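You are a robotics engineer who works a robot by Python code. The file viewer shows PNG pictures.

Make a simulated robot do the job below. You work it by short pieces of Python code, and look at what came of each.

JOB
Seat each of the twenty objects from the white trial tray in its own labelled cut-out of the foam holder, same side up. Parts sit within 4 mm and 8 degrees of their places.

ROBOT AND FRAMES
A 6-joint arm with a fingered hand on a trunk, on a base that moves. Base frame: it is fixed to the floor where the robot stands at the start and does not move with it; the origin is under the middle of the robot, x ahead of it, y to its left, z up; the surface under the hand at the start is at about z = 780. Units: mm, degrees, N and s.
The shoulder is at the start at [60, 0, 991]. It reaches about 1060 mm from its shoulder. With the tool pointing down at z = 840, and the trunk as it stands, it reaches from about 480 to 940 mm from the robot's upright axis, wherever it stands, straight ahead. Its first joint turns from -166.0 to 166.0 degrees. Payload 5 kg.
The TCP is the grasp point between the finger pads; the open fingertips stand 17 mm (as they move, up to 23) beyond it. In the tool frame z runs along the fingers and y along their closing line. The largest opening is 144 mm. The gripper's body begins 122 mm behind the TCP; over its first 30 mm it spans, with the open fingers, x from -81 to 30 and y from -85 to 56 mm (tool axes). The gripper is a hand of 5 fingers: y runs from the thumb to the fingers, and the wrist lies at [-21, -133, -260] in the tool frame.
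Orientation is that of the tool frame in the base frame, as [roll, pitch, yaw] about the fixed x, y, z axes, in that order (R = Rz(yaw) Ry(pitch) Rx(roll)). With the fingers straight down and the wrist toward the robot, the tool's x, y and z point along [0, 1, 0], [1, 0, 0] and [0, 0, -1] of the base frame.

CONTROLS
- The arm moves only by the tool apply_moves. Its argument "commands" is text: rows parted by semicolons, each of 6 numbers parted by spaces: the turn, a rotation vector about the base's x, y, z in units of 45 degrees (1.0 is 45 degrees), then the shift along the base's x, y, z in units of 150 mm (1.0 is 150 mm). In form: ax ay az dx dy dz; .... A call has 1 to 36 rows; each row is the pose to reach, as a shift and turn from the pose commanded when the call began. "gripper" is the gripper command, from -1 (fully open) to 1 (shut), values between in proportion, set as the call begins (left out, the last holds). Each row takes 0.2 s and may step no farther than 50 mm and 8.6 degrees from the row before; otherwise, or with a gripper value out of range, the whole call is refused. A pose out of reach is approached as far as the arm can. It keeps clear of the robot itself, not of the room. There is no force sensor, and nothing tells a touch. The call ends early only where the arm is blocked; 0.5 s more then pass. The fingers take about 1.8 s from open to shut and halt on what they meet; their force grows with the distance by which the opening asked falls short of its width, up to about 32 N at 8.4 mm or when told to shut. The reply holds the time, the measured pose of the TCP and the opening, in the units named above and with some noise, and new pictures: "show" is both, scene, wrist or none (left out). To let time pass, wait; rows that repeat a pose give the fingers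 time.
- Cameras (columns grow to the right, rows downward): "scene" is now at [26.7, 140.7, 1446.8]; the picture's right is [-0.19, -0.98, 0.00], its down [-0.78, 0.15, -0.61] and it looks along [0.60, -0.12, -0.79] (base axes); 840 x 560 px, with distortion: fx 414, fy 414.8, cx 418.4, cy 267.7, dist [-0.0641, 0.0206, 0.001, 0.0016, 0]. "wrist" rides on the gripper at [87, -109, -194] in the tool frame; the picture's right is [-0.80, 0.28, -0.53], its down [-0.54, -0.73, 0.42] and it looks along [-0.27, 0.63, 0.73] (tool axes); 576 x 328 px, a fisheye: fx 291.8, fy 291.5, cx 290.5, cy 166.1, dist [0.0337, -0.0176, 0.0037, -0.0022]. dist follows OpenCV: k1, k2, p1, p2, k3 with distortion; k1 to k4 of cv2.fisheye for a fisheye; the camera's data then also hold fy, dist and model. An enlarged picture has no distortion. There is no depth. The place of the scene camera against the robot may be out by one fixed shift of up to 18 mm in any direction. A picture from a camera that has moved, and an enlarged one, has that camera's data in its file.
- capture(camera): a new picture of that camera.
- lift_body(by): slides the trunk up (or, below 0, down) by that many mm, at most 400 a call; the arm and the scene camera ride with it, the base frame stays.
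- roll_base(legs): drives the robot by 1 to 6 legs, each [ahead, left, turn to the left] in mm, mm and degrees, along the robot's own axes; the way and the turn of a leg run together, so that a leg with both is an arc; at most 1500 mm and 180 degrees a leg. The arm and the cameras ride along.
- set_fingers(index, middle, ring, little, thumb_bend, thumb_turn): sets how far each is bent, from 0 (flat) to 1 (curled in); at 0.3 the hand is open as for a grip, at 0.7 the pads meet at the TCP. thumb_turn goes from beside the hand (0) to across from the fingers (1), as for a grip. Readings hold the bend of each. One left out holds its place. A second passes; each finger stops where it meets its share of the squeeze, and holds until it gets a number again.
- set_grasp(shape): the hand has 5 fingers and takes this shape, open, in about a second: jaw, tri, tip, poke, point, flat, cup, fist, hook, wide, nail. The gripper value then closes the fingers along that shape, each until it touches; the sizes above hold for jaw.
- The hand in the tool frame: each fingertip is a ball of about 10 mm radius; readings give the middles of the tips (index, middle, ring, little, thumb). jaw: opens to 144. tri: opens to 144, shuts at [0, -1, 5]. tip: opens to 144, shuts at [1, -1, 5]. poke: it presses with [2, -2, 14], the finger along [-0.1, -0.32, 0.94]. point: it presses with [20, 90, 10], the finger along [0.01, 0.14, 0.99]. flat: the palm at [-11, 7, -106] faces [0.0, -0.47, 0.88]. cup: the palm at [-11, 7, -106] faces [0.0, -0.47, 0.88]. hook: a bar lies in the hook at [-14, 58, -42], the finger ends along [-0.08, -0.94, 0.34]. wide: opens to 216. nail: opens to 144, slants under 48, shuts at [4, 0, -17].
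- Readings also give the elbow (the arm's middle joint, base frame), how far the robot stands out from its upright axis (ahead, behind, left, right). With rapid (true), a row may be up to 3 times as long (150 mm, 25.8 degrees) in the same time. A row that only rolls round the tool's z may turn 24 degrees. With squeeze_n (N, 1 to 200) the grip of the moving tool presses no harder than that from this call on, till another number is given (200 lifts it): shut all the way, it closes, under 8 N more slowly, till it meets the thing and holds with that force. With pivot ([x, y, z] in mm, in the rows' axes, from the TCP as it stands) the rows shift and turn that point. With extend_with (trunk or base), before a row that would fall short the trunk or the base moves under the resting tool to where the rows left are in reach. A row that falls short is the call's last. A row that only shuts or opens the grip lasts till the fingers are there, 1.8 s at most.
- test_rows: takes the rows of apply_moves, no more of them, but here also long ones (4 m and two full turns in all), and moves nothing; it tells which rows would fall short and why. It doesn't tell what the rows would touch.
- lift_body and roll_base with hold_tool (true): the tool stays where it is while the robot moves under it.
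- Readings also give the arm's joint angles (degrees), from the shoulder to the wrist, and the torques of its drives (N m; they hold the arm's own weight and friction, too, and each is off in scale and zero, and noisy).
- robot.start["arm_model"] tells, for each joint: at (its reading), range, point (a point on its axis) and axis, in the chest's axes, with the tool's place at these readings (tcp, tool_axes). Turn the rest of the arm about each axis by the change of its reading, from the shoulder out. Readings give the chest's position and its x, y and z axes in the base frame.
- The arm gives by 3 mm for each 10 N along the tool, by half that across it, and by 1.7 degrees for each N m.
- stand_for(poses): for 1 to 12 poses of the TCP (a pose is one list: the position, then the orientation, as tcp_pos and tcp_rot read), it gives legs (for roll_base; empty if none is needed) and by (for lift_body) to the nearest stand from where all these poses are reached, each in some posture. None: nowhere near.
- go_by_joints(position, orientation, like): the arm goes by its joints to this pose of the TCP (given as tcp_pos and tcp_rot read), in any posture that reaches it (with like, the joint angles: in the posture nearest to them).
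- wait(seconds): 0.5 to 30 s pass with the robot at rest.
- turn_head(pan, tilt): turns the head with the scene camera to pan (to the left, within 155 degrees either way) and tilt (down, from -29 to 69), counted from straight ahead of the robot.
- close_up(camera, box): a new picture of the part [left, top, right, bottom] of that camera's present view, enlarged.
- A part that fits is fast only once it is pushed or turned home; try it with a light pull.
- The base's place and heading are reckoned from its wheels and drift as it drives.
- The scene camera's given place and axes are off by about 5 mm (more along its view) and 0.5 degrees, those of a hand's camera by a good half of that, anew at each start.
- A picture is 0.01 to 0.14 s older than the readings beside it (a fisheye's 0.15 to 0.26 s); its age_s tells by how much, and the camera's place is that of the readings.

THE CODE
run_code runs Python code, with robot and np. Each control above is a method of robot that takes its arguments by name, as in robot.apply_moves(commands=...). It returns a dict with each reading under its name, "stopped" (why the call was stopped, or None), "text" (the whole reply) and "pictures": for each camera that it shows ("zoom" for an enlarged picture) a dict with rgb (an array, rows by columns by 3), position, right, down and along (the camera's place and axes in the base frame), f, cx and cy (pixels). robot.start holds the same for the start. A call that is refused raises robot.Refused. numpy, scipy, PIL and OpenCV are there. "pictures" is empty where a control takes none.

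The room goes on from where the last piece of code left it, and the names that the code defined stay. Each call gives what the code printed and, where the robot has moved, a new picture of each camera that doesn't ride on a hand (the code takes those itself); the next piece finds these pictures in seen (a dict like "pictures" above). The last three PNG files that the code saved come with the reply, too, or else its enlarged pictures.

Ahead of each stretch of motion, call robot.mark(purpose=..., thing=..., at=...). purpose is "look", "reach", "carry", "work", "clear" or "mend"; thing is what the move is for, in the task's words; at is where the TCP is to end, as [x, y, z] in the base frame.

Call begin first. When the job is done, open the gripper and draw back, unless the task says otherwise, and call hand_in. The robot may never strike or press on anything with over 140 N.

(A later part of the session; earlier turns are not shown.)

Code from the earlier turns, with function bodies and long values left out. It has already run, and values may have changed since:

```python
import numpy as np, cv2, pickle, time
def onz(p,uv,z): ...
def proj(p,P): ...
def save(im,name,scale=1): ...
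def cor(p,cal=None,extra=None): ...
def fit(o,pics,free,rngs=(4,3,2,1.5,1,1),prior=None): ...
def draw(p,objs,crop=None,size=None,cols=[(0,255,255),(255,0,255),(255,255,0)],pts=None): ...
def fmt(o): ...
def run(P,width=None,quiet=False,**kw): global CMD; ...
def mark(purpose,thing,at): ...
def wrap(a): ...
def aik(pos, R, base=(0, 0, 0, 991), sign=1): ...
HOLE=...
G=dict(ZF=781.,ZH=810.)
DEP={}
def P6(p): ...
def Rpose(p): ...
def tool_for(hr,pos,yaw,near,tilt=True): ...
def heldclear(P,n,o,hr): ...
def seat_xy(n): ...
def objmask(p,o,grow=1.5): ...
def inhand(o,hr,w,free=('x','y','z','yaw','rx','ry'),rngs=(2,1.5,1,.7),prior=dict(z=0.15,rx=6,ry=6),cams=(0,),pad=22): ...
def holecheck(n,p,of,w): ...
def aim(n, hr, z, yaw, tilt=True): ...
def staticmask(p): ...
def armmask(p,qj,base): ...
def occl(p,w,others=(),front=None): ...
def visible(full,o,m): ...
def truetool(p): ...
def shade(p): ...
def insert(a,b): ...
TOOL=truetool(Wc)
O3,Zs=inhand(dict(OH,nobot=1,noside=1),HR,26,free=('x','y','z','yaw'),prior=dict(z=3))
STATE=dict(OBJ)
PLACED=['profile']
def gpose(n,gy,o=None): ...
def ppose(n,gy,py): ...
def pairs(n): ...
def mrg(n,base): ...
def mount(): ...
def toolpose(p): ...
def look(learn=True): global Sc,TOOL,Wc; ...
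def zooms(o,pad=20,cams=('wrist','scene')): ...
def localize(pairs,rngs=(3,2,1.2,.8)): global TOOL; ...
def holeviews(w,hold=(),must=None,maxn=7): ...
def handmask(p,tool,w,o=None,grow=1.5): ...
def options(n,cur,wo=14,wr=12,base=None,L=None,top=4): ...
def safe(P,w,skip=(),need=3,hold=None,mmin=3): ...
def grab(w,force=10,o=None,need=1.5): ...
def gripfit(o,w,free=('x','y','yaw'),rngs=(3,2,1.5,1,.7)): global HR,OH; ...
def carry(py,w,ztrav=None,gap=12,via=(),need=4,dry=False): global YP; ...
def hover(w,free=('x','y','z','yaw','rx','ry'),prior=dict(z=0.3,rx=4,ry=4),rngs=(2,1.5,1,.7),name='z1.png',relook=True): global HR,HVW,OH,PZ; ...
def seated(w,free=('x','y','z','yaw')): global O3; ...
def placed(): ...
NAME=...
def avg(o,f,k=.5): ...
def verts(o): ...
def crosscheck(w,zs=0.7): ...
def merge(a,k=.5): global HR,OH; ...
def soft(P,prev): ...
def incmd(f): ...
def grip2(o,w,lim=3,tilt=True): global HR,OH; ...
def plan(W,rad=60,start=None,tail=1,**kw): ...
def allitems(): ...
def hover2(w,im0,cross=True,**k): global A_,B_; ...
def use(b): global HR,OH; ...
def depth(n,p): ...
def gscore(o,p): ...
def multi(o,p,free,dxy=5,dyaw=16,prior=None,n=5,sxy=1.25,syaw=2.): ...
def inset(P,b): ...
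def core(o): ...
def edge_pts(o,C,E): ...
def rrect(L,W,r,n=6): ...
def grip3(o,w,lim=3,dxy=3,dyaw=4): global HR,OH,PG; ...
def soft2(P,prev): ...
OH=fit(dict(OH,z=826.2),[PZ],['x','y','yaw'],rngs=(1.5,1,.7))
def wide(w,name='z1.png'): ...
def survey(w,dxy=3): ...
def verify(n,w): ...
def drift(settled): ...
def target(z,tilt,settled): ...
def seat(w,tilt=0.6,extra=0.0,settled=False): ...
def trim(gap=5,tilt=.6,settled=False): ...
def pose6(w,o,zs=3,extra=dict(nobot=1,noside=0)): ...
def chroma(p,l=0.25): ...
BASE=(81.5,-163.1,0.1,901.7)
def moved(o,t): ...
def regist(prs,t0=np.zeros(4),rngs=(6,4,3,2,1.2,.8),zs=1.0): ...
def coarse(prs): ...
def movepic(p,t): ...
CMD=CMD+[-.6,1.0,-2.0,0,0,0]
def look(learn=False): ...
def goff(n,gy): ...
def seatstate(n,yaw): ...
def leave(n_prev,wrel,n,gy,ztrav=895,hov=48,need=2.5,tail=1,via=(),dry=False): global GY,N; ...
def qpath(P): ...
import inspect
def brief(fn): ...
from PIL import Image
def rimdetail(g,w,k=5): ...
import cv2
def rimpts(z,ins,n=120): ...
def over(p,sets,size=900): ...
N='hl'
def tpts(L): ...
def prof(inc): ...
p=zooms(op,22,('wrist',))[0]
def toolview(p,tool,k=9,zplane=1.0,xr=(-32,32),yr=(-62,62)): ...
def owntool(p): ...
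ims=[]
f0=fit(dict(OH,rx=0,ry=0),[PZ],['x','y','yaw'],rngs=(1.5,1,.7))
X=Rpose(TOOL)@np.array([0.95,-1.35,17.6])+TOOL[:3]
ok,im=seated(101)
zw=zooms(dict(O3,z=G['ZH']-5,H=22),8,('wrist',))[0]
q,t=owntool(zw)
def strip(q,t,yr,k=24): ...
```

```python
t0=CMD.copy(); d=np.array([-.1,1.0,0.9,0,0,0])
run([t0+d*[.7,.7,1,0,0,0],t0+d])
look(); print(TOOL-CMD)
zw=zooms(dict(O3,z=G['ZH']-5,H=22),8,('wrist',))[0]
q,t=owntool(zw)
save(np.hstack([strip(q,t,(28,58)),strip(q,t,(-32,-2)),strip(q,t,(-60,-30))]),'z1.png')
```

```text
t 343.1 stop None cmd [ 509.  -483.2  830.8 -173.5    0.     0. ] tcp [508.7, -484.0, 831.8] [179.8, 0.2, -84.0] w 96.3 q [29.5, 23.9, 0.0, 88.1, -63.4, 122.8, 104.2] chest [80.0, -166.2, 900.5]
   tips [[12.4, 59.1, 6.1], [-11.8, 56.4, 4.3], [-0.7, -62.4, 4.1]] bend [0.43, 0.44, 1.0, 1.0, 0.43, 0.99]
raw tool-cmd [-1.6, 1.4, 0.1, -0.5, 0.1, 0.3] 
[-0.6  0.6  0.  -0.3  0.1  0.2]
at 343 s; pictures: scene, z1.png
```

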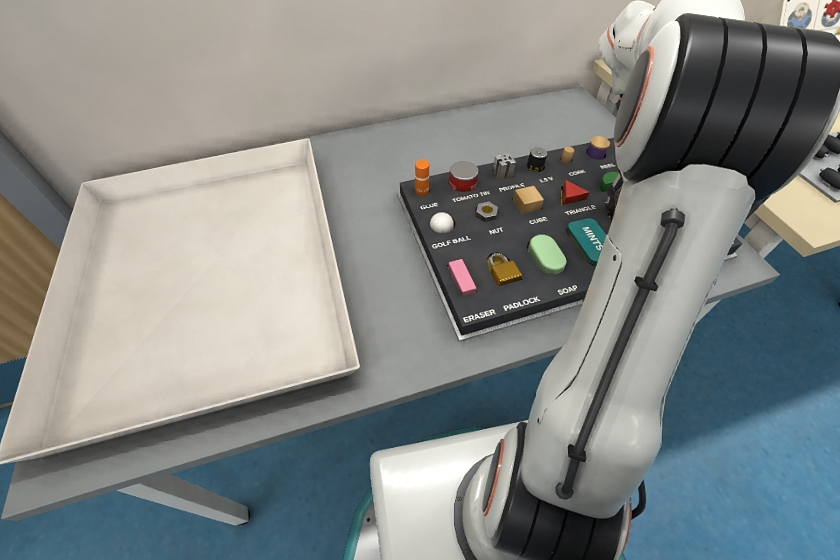

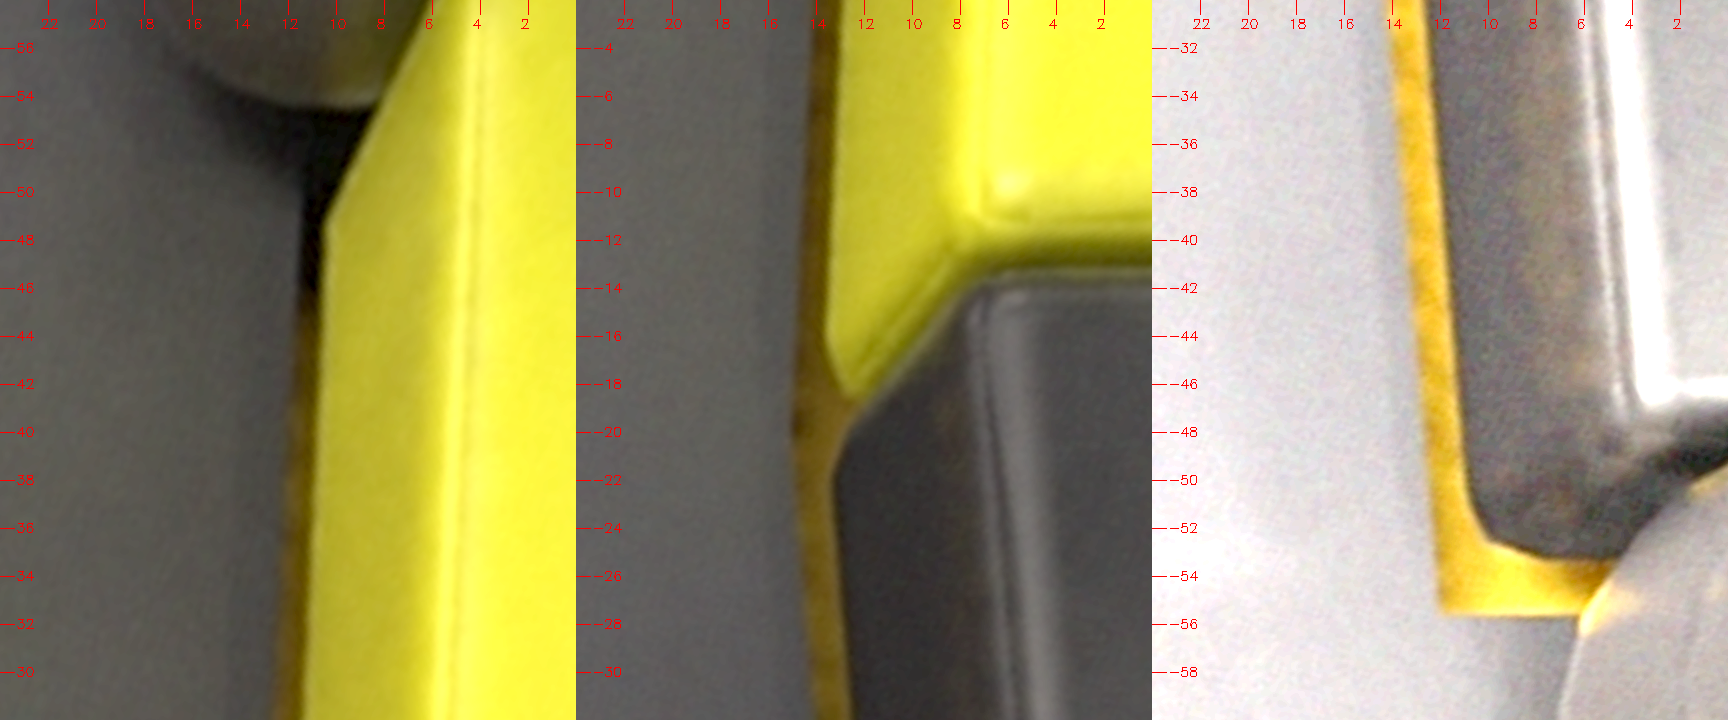

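```python
mark('clear',NAME[N],CMD+[0,0,60,0,0,0]); run([CMD],width=114)
placed(); look()
o=dict(STATE['hl'],nobot=1,noside=1)
zw=zooms(dict(o,z=G['ZH']-5,H=22),15,('wrist',))[0]; zw['mask']=occl(zw,114,front=o)
fo=fit(o,[zw],['x','y','yaw'],rngs=(2,1.5,1,.7)); print(fmt(fo),np.array([fo['x'],fo['y']])-seat_xy('hl'))
im=draw(zw,[fo,HOLE[N]],1.2,900); save((255*(im/255.)**.6).astype(np.uint8),'z1.png')
```

```text
t 344.6 stop None cmd [ 509.  -483.2  830.8 -173.5    0.     0. ] tcp [508.6, -483.6, 831.9] [179.8, 0.3, -84.1] w 114.7 q [29.5, 23.9, 0.0, 88.1, -63.4, 122.9, 104.2] chest [80.0, -166.2, 900.5]
   tips [[12.9, 66.6, 6.2], [-11.7, 71.2, 6.1], [0.1, -68.2, 4.2]] bend [0.38, 0.36, 0.96, 0.97, 0.39, 0.99]
raw tool-cmd [-1.7, 1.8, 0.2, -0.5, 0.2, 0.3] 
x=510.0 y=-484.5 L=103.0 W=26.1 W0=17.2 W1=21.1 s=18.2 H=16.9 yaw=-352.3 z=806.5 sil=1.0 b=2.0 rx=0.0 ry=0.0 nobot=1.0 noside=1.0 [(0.15, 46, 48)] [-0.1 -0.3]
at 345 s; pictures: scene, z1.png
```

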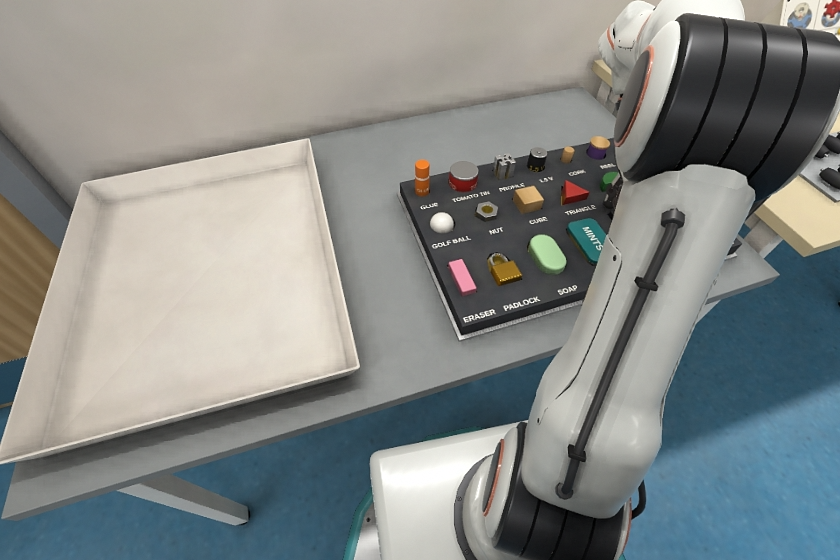

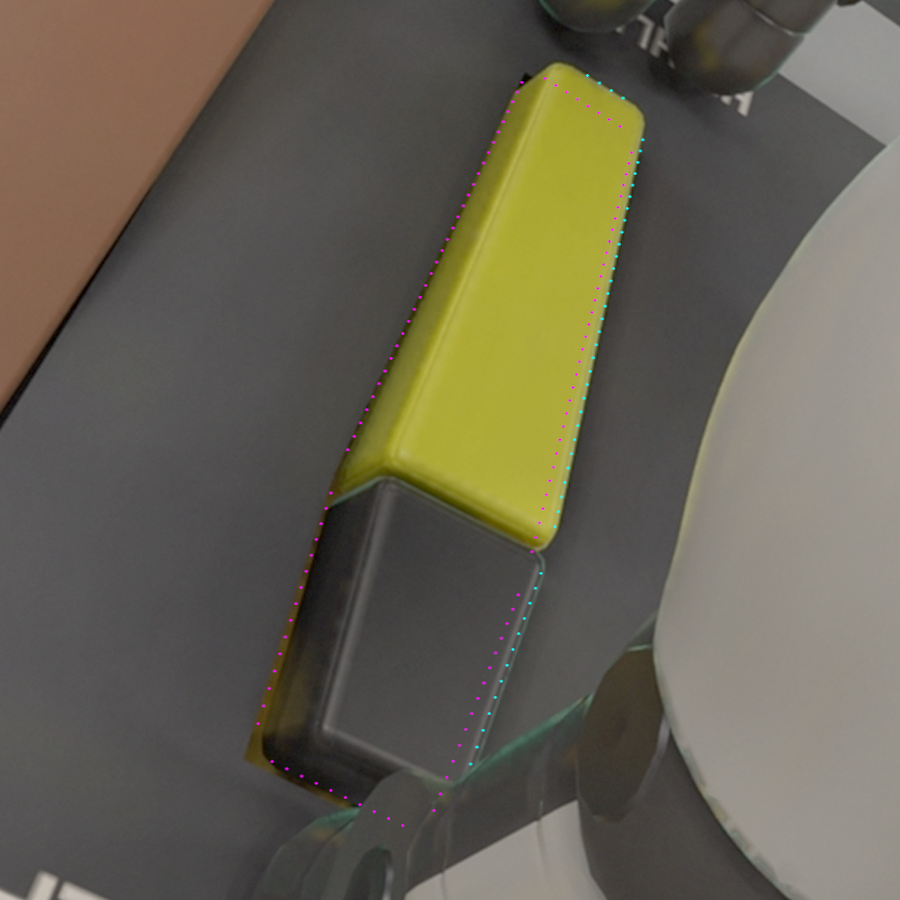

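```python
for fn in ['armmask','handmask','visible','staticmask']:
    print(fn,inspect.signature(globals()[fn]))
res=[]
for x,y in [(480,-620),(440,-680),(400,-700),(380,-760),(330,-720),(300,-780),(420,-760)]:
    for z in (960,1020):
        for yaw in (-173,-140,-110):
            ps_=P6([x,y,z,yaw]); q=aik(ps_[:3],Rpose(ps_),BASE)
            if q is None: continue
            try:
                m=(armmask(Sc,q,BASE)>0)|(handmask(Sc,114,ps_)>0)
            except Exception as e:
                print(repr(e)); raise
            v={n:visible(Sc,STATE[n],m) for n in PLACED}
            res.append((min(v.values()),x,y,z,yaw,np.round(q).tolist(),[n for n in v if v[n]<.95]))
for r in res: print(r)
```

```text
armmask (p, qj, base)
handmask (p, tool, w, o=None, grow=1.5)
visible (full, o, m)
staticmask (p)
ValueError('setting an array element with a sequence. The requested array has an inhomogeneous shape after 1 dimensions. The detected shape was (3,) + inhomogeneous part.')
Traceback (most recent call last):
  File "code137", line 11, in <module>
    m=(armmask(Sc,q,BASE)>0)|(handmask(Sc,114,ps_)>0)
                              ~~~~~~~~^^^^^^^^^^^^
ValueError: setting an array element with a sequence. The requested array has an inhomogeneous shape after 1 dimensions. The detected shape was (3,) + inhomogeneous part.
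at 345 s; pictures: none, as the robot has not moved
```

```python
res=[]
for x,y in [(480,-620),(440,-680),(400,-700),(380,-760),(330,-720),(300,-780),(420,-760)]:
    for z in (960,1020):
        for yaw in (-173,-140,-110):
            ps_=P6([x,y,z,yaw]); q=aik(ps_[:3],Rpose(ps_),BASE)
            if q is None: continue
            m=(armmask(Sc,q,BASE)>0)|(handmask(Sc,ps_,114)>0)
            v={n:visible(Sc,STATE[n],m) for n in PLACED}
            res.append((round(float(min(v.values())),2),x,y,z,yaw,np.round(q).astype(int).tolist(),[n for n in v if v[n]<.95]))
for r in res: print(r)
```

```text
(0.0, 480, -620, 960, -173, [42, 32, 0, 59, -90, 149, 64], ['mints', 'wedge', 'level', 'pentagon', 'hl'])
(0.0, 480, -620, 960, -140, [40, 17, 0, 79, -72, 111, 66], ['wedge', 'level', 'pentagon', 'hl'])
(0.0, 480, -620, 960, -110, [42, 6, 0, 93, -60, 82, 55], ['wedge', 'level', 'hl'])
(0.0, 480, -620, 1020, -173, [42, 34, 0, 46, -122, -180, 29], ['mints', 'wedge', 'level', 'pentagon', 'hl'])
(0.0, 480, -620, 1020, -140, [40, 18, 0, 70, -78, 121, 56], ['wedge', 'level', 'pentagon', 'hl'])
(0.0, 480, -620, 1020, -110, [42, 6, 0, 85, -62, 91, 46], ['wedge', 'level', 'hl'])
(0.25, 440, -680, 960, -173, [48, 35, 0, 54, -90, 145, 61], ['wedge', 'level', 'hl'])
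(0.25, 440, -680, 960, -140, [47, 20, 0, 76, -70, 106, 63], ['wedge', 'level', 'hl'])
(0.5, 440, -680, 960, -110, [50, 9, 0, 91, -57, 77, 49], ['wedge', 'level'])
(0.25, 440, -680, 1020, -173, [48, 38, 0, 40, -125, -180, 22], ['wedge', 'level', 'hl'])
(0.25, 440, -680, 1020, -140, [47, 20, 0, 67, -75, 115, 52], ['wedge', 'level', 'hl'])
(0.5, 440, -680, 1020, -110, [50, 9, 0, 82, -58, 86, 41], ['wedge', 'level'])
(0.5, 400, -700, 960, -173, [52, 32, 0, 58, -86, 138, 63], ['wedge', 'level'])
(0.5, 400, -700, 960, -140, [51, 18, 0, 79, -69, 101, 62], ['wedge', 'level'])
(0.5, 400, -700, 960, -110, [55, 7, 0, 92, -54, 73, 46], ['wedge', 'level'])
(0.5, 400, -700, 1020, -173, [52, 35, 0, 45, -104, 158, 41], ['wedge', 'level'])
(0.5, 400, -700, 1020, -140, [51, 18, 0, 70, -73, 111, 52], ['wedge', 'level'])
(0.5, 400, -700, 1020, -110, [55, 7, 0, 84, -55, 82, 38], ['wedge', 'level'])
(0.5, 380, -760, 960, -173, [57, 42, 0, 42, -91, 143, 52], ['wedge', 'level'])
(0.5, 380, -760, 960, -140, [57, 24, 0, 70, -68, 100, 56], ['wedge', 'level'])
(0.75, 380, -760, 960, -110, [60, 14, 0, 84, -52, 71, 41], ['level'])
(0.5, 380, -760, 1020, -140, [57, 26, 0, 59, -72, 110, 46], ['wedge', 'level'])
(0.75, 380, -760, 1020, -110, [60, 14, 0, 75, -53, 80, 33], ['level'])
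(0.5, 330, -720, 960, -173, [59, 27, 0, 65, -80, 128, 66], ['level'])
(0.5, 330, -720, 960, -140, [59, 13, 0, 84, -66, 94, 60], ['level'])
(0.5, 330, -720, 960, -110, [63, 4, 0, 96, -50, 67, 41], ['level'])
(0.5, 330, -720, 1020, -173, [59, 29, 0, 54, -91, 142, 50], ['level'])
(0.5, 330, -720, 1020, -140, [59, 14, 0, 76, -69, 103, 51], ['level'])
(0.5, 330, -720, 1020, -110, [63, 4, 0, 88, -51, 76, 33], ['level'])
(1.0, 300, -780, 960, -173, [64, 36, 0, 52, -82, 130, 58], [])
(1.0, 300, -780, 960, -140, [64, 20, 0, 75, -64, 92, 55], [])
(1.0, 300, -780, 960, -110, [69, 11, 0, 87, -46, 65, 34], [])
(1.0, 300, -780, 1020, -173, [64, 40, 0, 37, -97, 147, 39], [])
(1.0, 300, -780, 1020, -140, [64, 21, 0, 66, -67, 101, 45], [])
(1.0, 300, -780, 1020, -110, [69, 11, 0, 79, -47, 74, 27], [])
(0.5, 420, -760, 960, -173, [54, 51, 0, 26, -108, 161, 35], ['wedge', 'level'])
(0.5, 420, -760, 960, -140, [53, 29, 0, 63, -70, 105, 55], ['wedge', 'level'])
(0.5, 420, -760, 960, -110, [57, 17, 0, 79, -54, 75, 42], ['wedge', 'level'])
(0.5, 420, -760, 1020, -140, [53, 31, 0, 52, -75, 115, 44], ['wedge', 'level'])
(0.5, 420, -760, 1020, -110, [57, 18, 0, 70, -55, 84, 34], ['wedge', 'level'])
at 345 s; pictures: none, as the robot has not moved
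```

```python
end=P6([305,-775,965,-145])
upp=CMD.copy(); upp[2]=935; upp[4:]=0
PE=plan([upp,end],rad=[60]); safe(PE,114,need=2.5)
col=np.array([[x,y,z] for x,y in [(305,-775),(220,-850),(400,-800)] for z in range(0,1000,50)],float)
a=over(Wc,[(col,(255,0,0))],560); b=over(Sc,[(col,(255,0,0))],560)
save(np.hstack([a,b]),'z1.png')
```

```text
path: rows 13 margin 26 step 9 [('hl', 5.9), ('triangle', 32.2), ('half', 33.1)] [] every row is in reach
at 345 s; pictures: scene, z1.png
```

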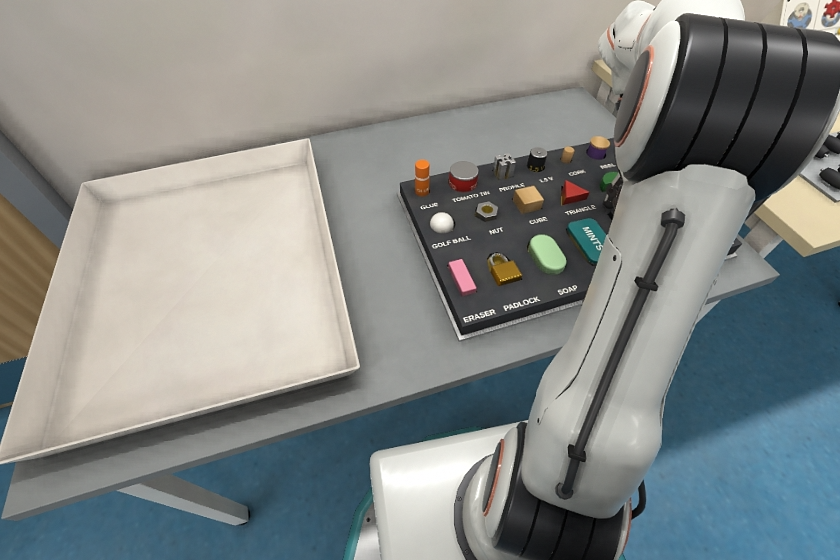

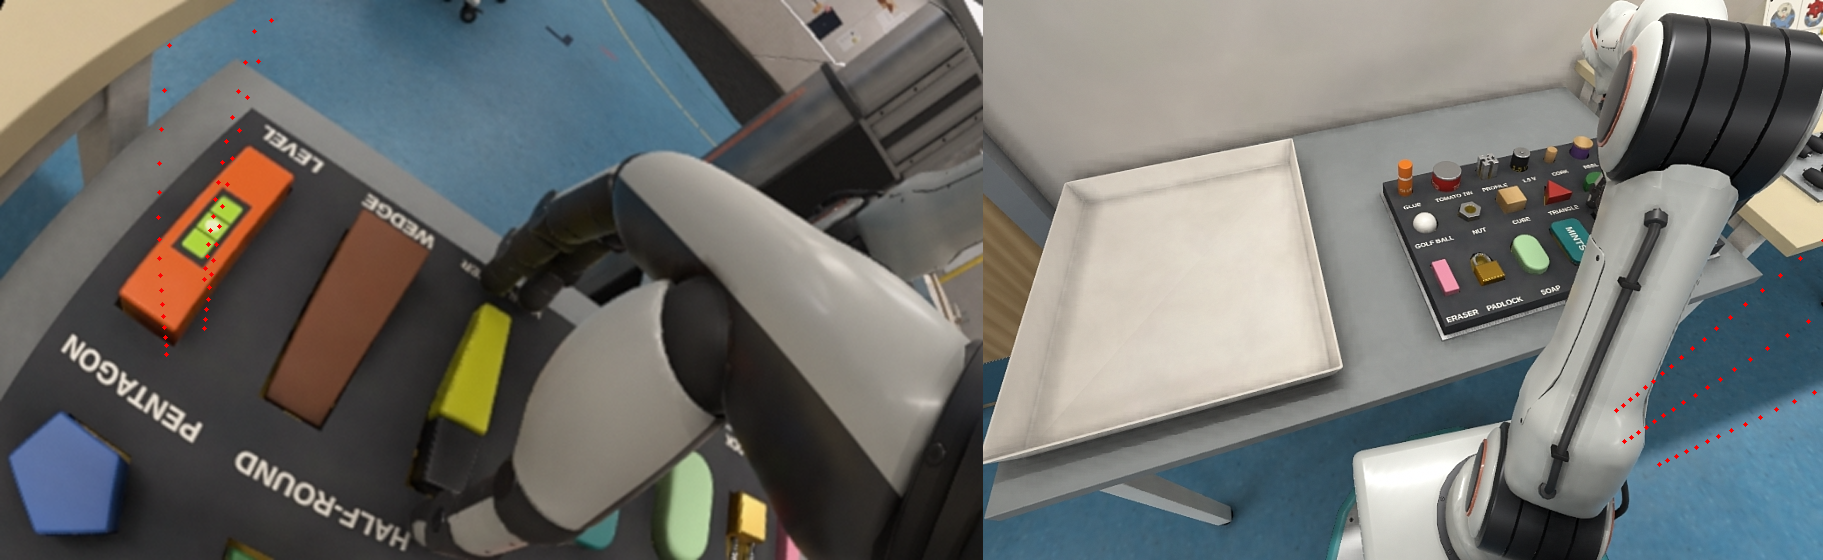

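```python
mark('clear',NAME['hl'],end); run(PE)
look()
z=robot.close_up(camera='scene',box=[385,105,765,358])['pictures']['zoom']
Image.fromarray(z['rgb']).resize((1800,int(1800*z['rgb'].shape[0]/z['rgb'].shape[1])),Image.LANCZOS).save('z1.png'); print(z['rgb'].shape)
```

```text
t 348.3 stop None cmd [ 305. -775.  965. -145.    0.    0.] tcp [304.0, -774.8, 962.7] [179.7, 0.2, -55.5] w 112.9 q [62.8, 21.9, 0.0, 72.4, -67.5, 98.8, 56.3] chest [79.8, -164.5, 901.2]
   tips [[12.9, 66.6, 6.2], [-11.9, 66.5, 6.0], [0.1, -68.2, 4.2]] bend [0.38, 0.38, 0.95, 0.96, 0.39, 0.99]
raw tool-cmd [-0.4, 0.1, -1.2, -0.5, -0.1, 0.2] 
(564, 840, 3)
at 348 s; pictures: scene, z1.png
```

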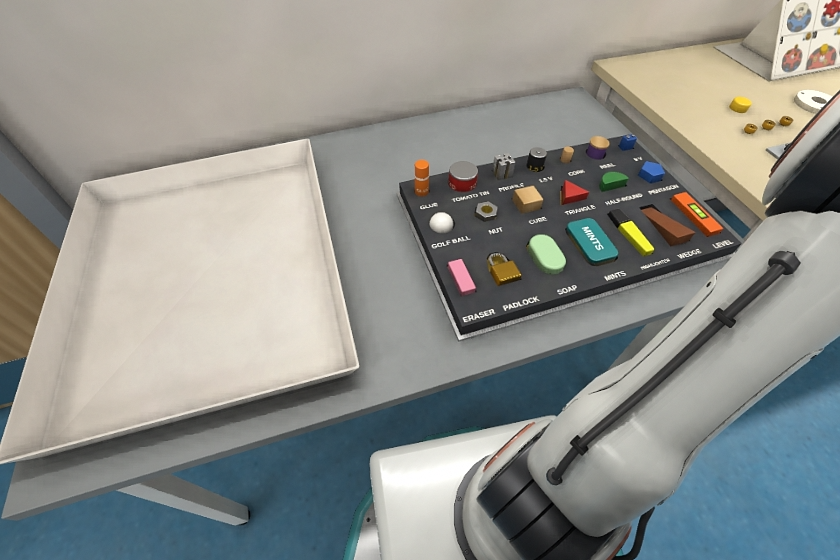

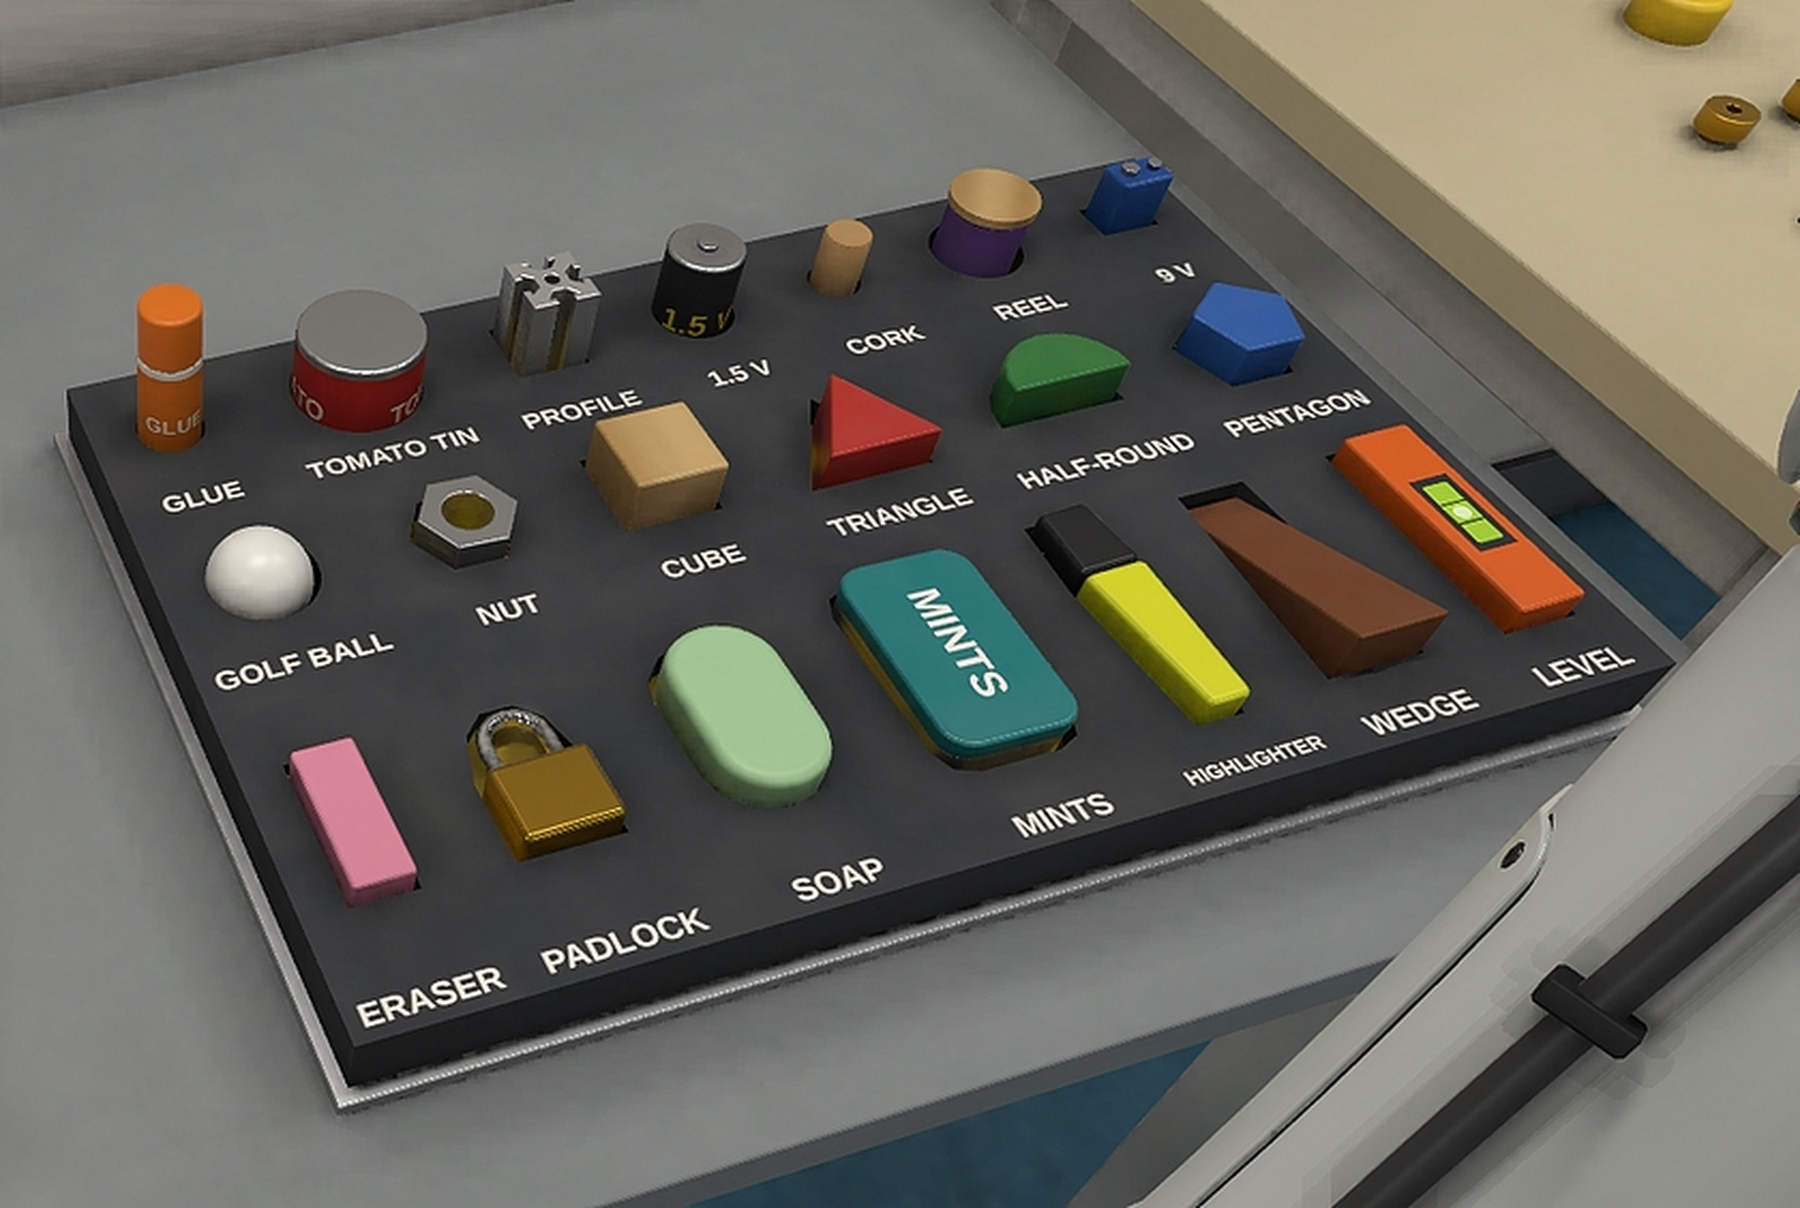

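```python
order=['glue','tomato','profile','dbat','cork','spool','v9','ball','nut','cube','triangle','half','pentagon','eraser','padlock','soap','mints','hl','wedge','level']
tiles=[];FIN={}
for n in order:
    o=dict(STATE[n],nobot=1,noside=1) if STATE[n]['t']!='ball' else dict(STATE[n])
    hh=o.get('H',o.get('D'))
    z=zooms(dict(o,z=G['ZH']-5,H=max(20,hh-DEP[n]+5),L=max(o.get('L',0),70 if n=='padlock' else 0)),18,('scene',))[0]
    fr=['x','y']+([] if o['t'] in('cyl','ball') else ['yaw'])
    try:
        f=fit(o,[z],fr,rngs=(2.5,1.5,1,.7)); FIN[n]=f
        print('%-9s off'%n,np.round([f['x']-o['x'],f['y']-o['y']],1),'yaw %.1f'%wrap(f.get('yaw',0)-o.get('yaw',0)),f['q'],'depth',DEP[n])
    except Exception as e: print(n,repr(e)); f=o
    im=draw(z,[o,HOLE[n]],1.7,490); im=(255*(im/255.)**.8).astype(np.uint8).copy(); cv2.putText(im,n,(8,26),0,.8,(255,255,255),2); tiles.append(im)
tiles+= [np.zeros_like(tiles[0])]*4
for i in range(3):
    T=tiles[i*8:i*8+8]; save(np.vstack([np.hstack(T[:4]),np.hstack(T[4:])]) if i<2 else np.hstack(T[:4]),'z%d.png'%(i+1))
```

```text
glue      off [-1.   0.4] yaw 0.0 [(0.12, 35, 36)] depth 24.25
tomato    off [-0.1 -0.6] yaw 0.0 [(0.02, 34, 34)] depth 21.0
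profile   off [-0.8 -0.1] yaw 0.4 [(0.09, 41, 52)] depth 24.0
dbat      off [2.  0.2] yaw 0.0 [(0.15, 34, 36)] depth 24.25
cork      off [-1.4  1.1] yaw 0.0 [(0.31, 30, 36)] depth 17.0
spool     off [-0.   0.1] yaw 0.0 [(0.03, 36, 36)] depth 19.5
v9        off [ 1.8 -1.2] yaw -5.9 [(0.28, 11, 13)] depth 20.75
ball      off [0.3 1.1] yaw 0.0 [(0.04, 36, 60)] depth 24.0
nut       off [-2.5 -0.6] yaw -2.5 [(0.38, 24, 48)] depth 10.25
cube      off [-1.4  0.3] yaw -0.4 [(0.01, 32, 32)] depth 16.0
triangle  off [-1.1 -2. ] yaw 0.6 [(0.19, 68, 69)] depth 12.0
half      off [ 1.4 -0.4] yaw -1.9 [(0.07, 25, 25)] depth 12.25
pentagon  off [ 1.2 -0.8] yaw -0.8 [(0.12, 60, 60)] depth 12.25
eraser    off [-1.4  0.2] yaw -0.1 [(0.01, 37, 37)] depth 6.75
padlock   off [-0.1 -1.1] yaw 1.2 [(0.07, 27, 27)] depth 9.0
soap      off [-0.4 -1.5] yaw -0.8 [(0.08, 35, 35)] depth 12.0
mints     off [ 1.5 -0.2] yaw -1.6 [(0.02, 55, 55)] depth 11.0
hl        off [-0.6 -0.8] yaw 1.8 [(0.07, 50, 50)] depth 7.0
wedge     off [-1.1 -0.4] yaw -0.4 [(0.02, 58, 58)] depth 11.0
level     off [-1.2  0.2] yaw 0.2 [(0.02, 57, 57)] depth 12.0
at 348 s; pictures: z1.png, z2.png, z3.png
```

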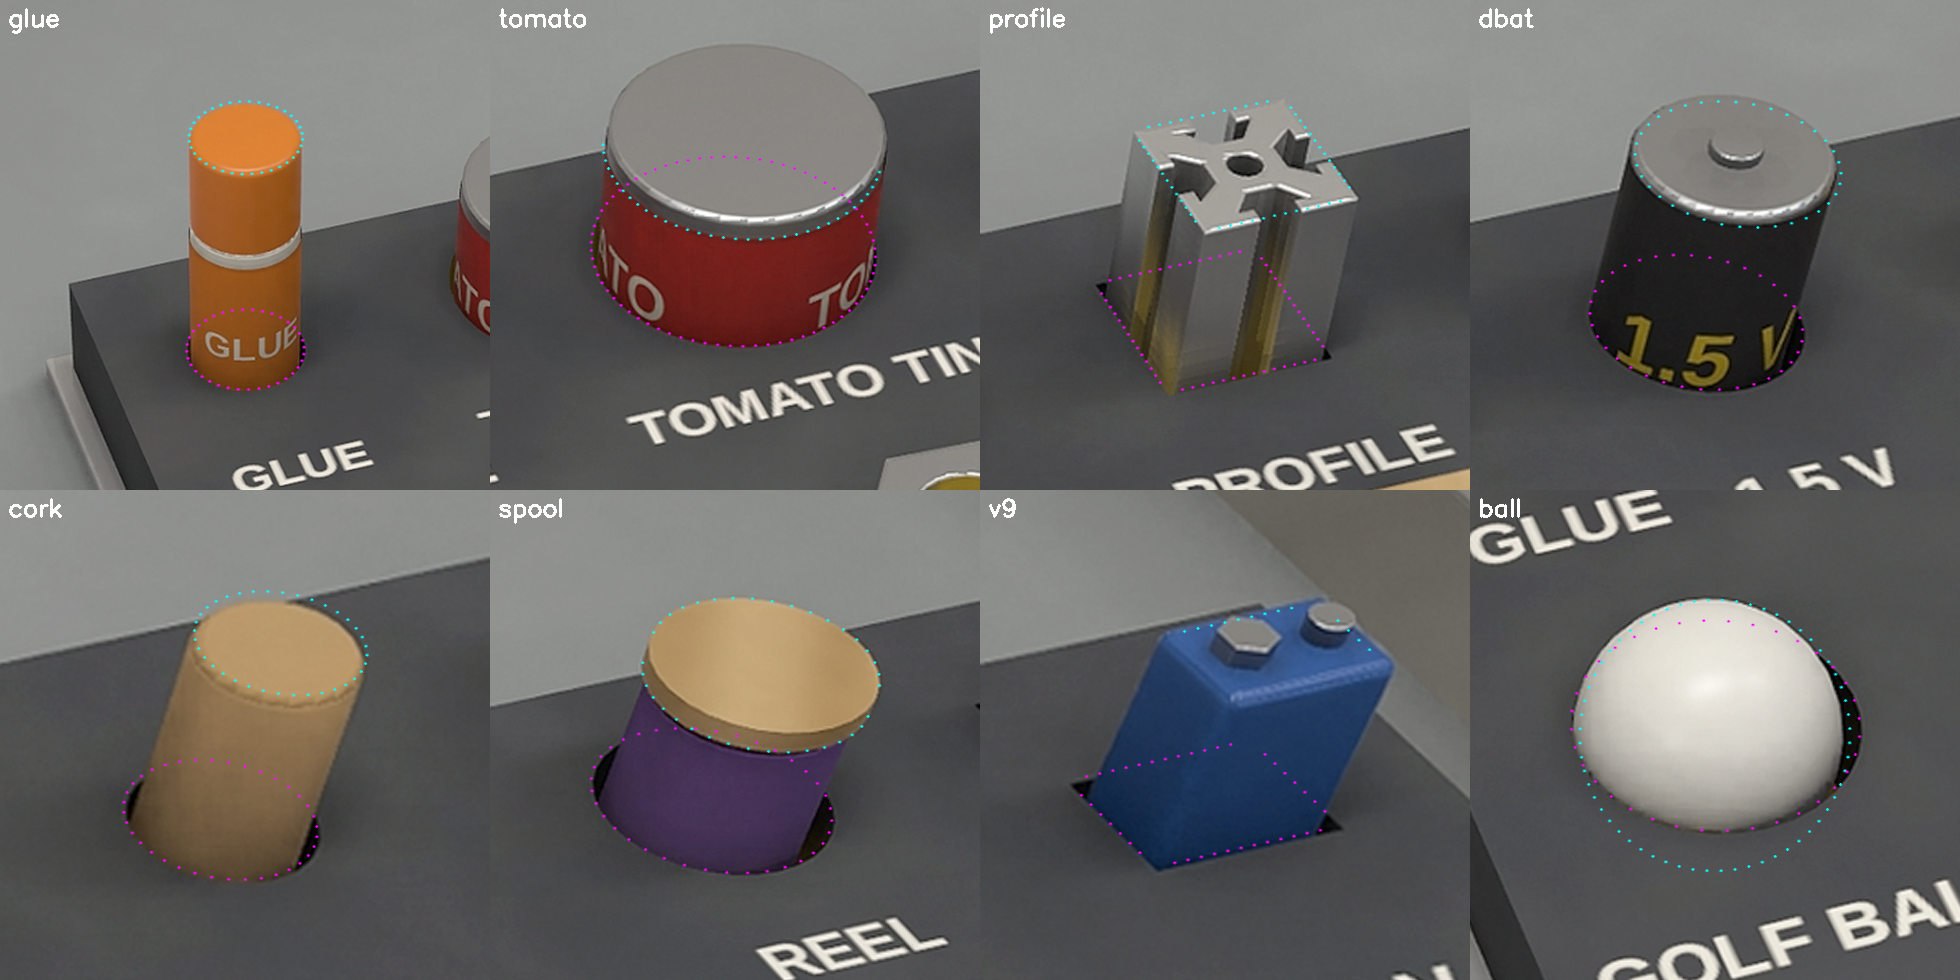

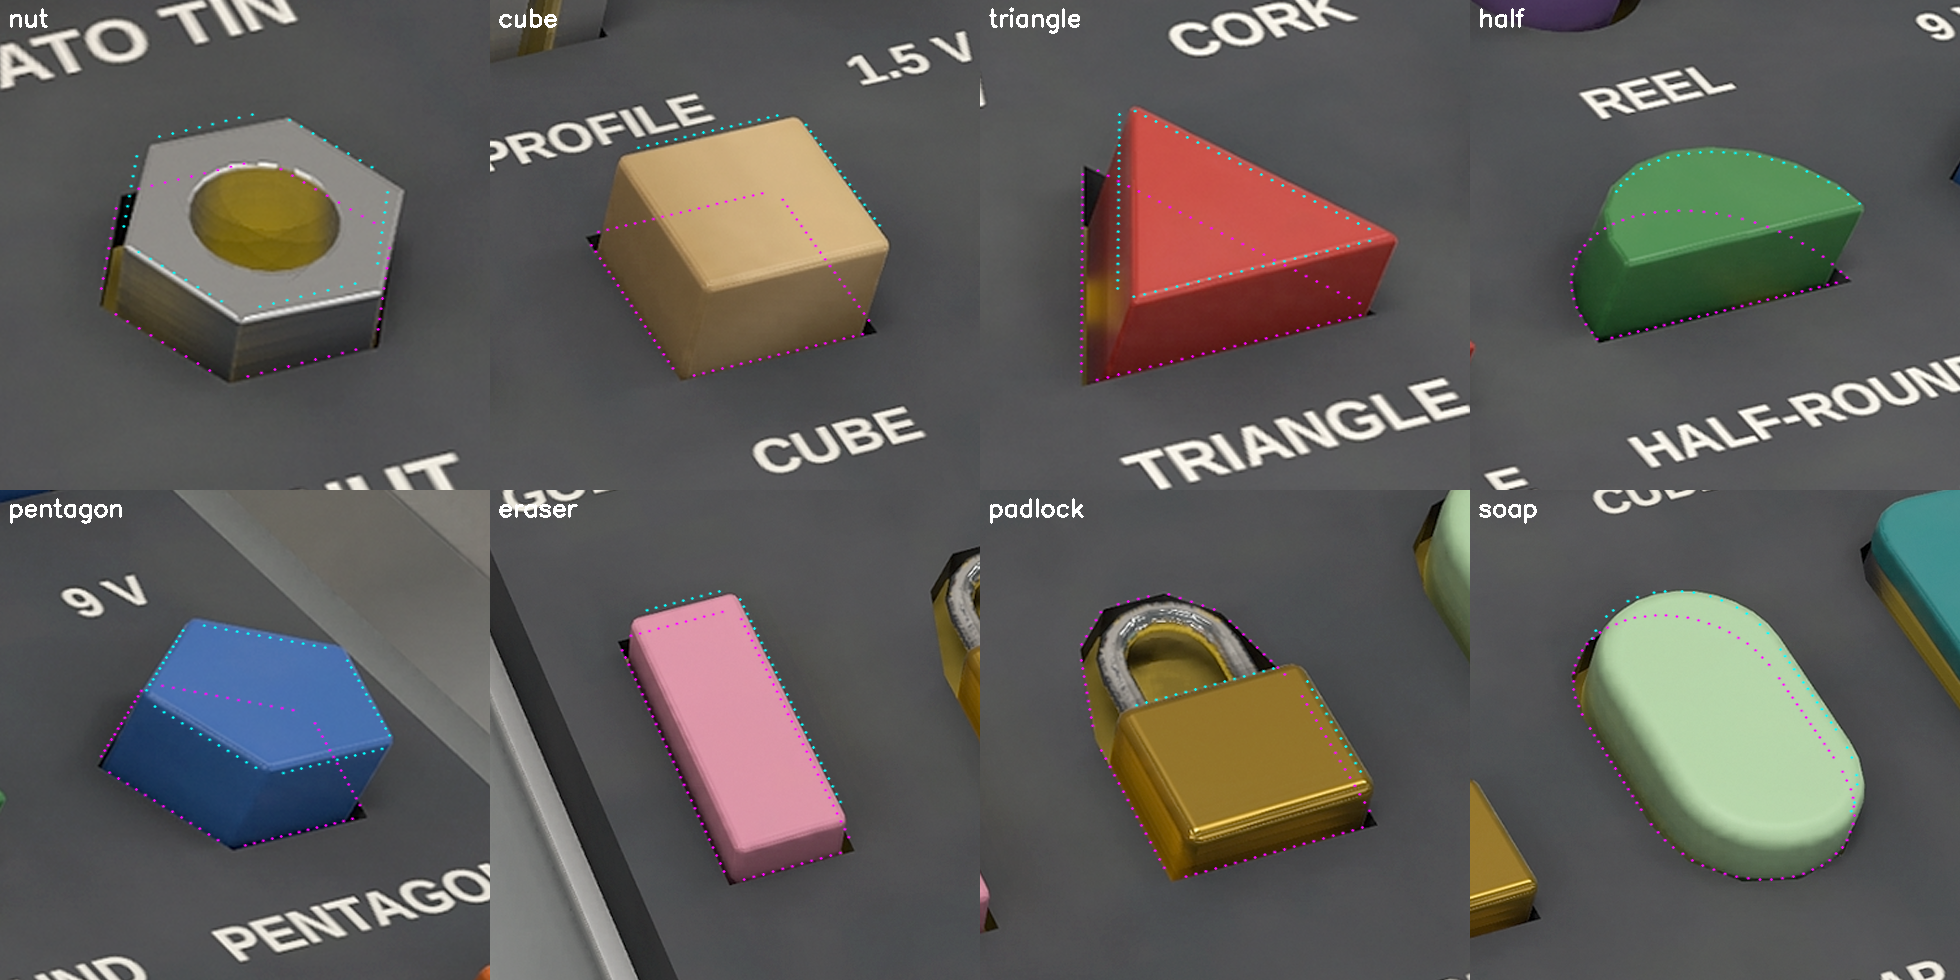

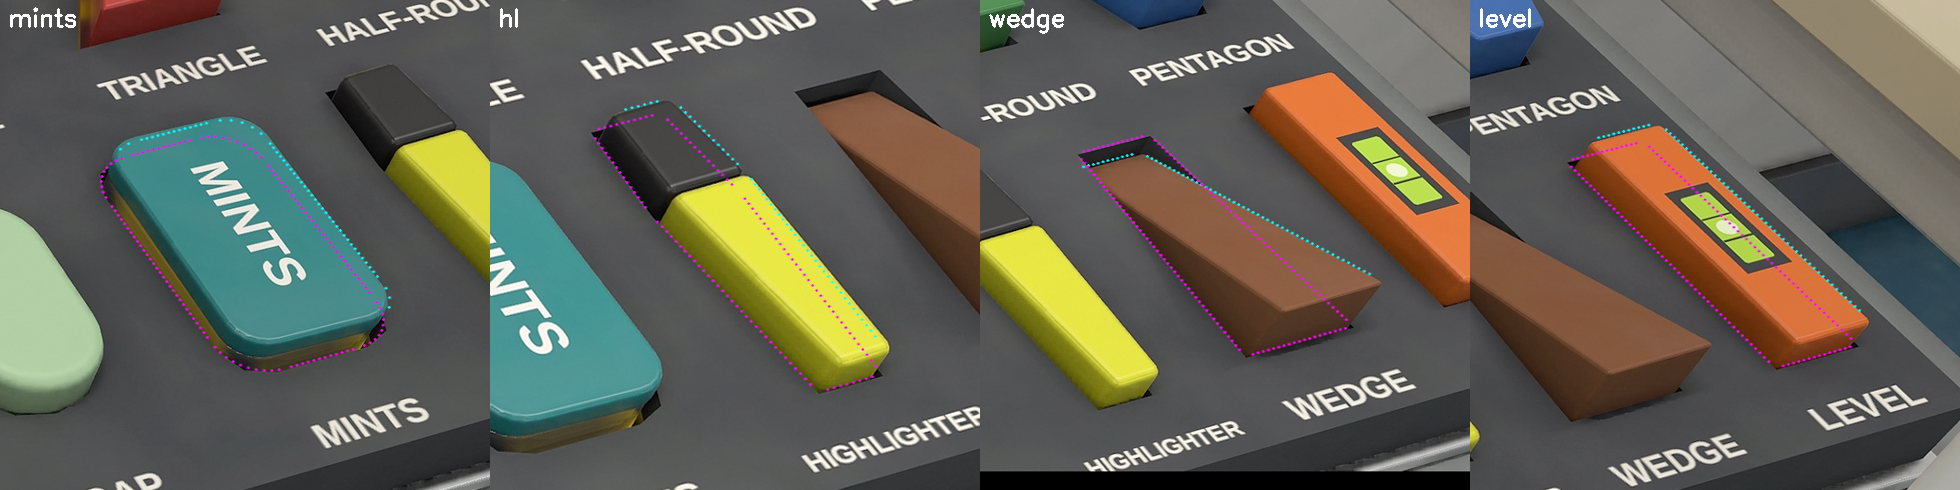

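```python
ims=[]
for n,d in (('v9',(.3,-.3)),('nut',(-1.3,-1.3))):
    o=dict(STATE[n],nobot=1,noside=0 if n=='v9' else 1,sil=1 if n=='v9' else 0); hh=o['H']
    z=zooms(dict(o,z=G['ZH']-5,H=hh-DEP[n]+5),14,('scene',))[0]
    if n=='v9':
        pts=onz(cor(z),np.array([[0,0]]),G['ZH']) if False else None
    f=multi(dict(o,x=o['x']+d[0],y=o['y']+d[1]),z,['x','y','yaw'],dxy=1.25,dyaw=4,n=4)
    print(n,'off',np.round([f['x']-o['x'],f['y']-o['y']],1),'yaw %.1f'%wrap(f['yaw']-o['yaw']),f['q'])
    ims.append(draw(z,[dict(f,sil=0,noside=1),HOLE[n]],1.6,800))
save(np.hstack(ims),'z1.png')
```

```text
v9 off [ 0.8 -1.2] yaw 0.3 [(0.07, 34, 49)]
nut off [-2.4 -0.6] yaw -2.6 [(0.38, 26, 48)]
at 348 s; pictures: z1.png
```

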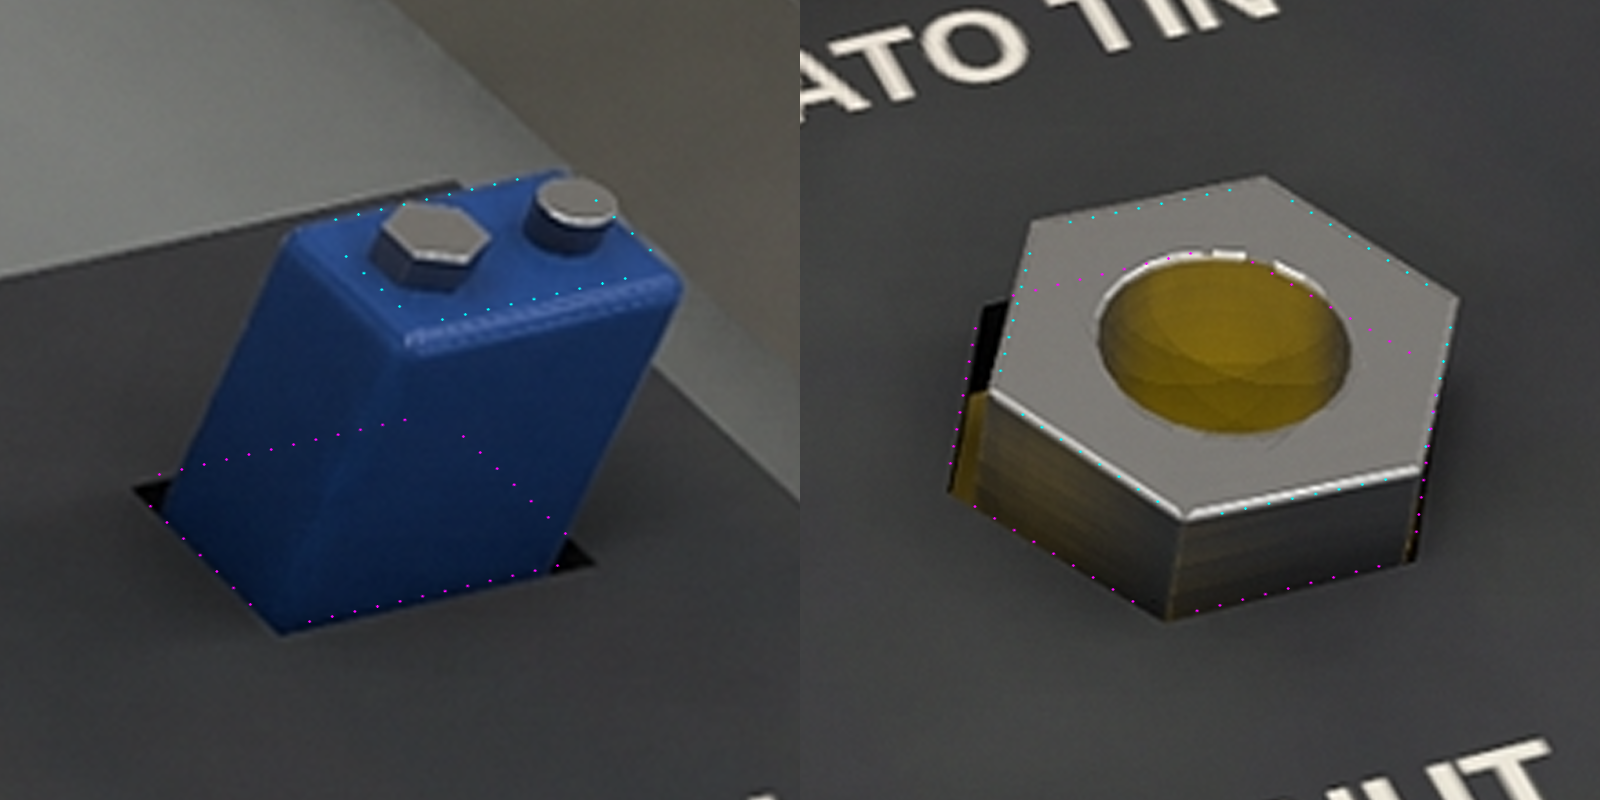

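Request:
hand_in()

```text
Handed in.
```

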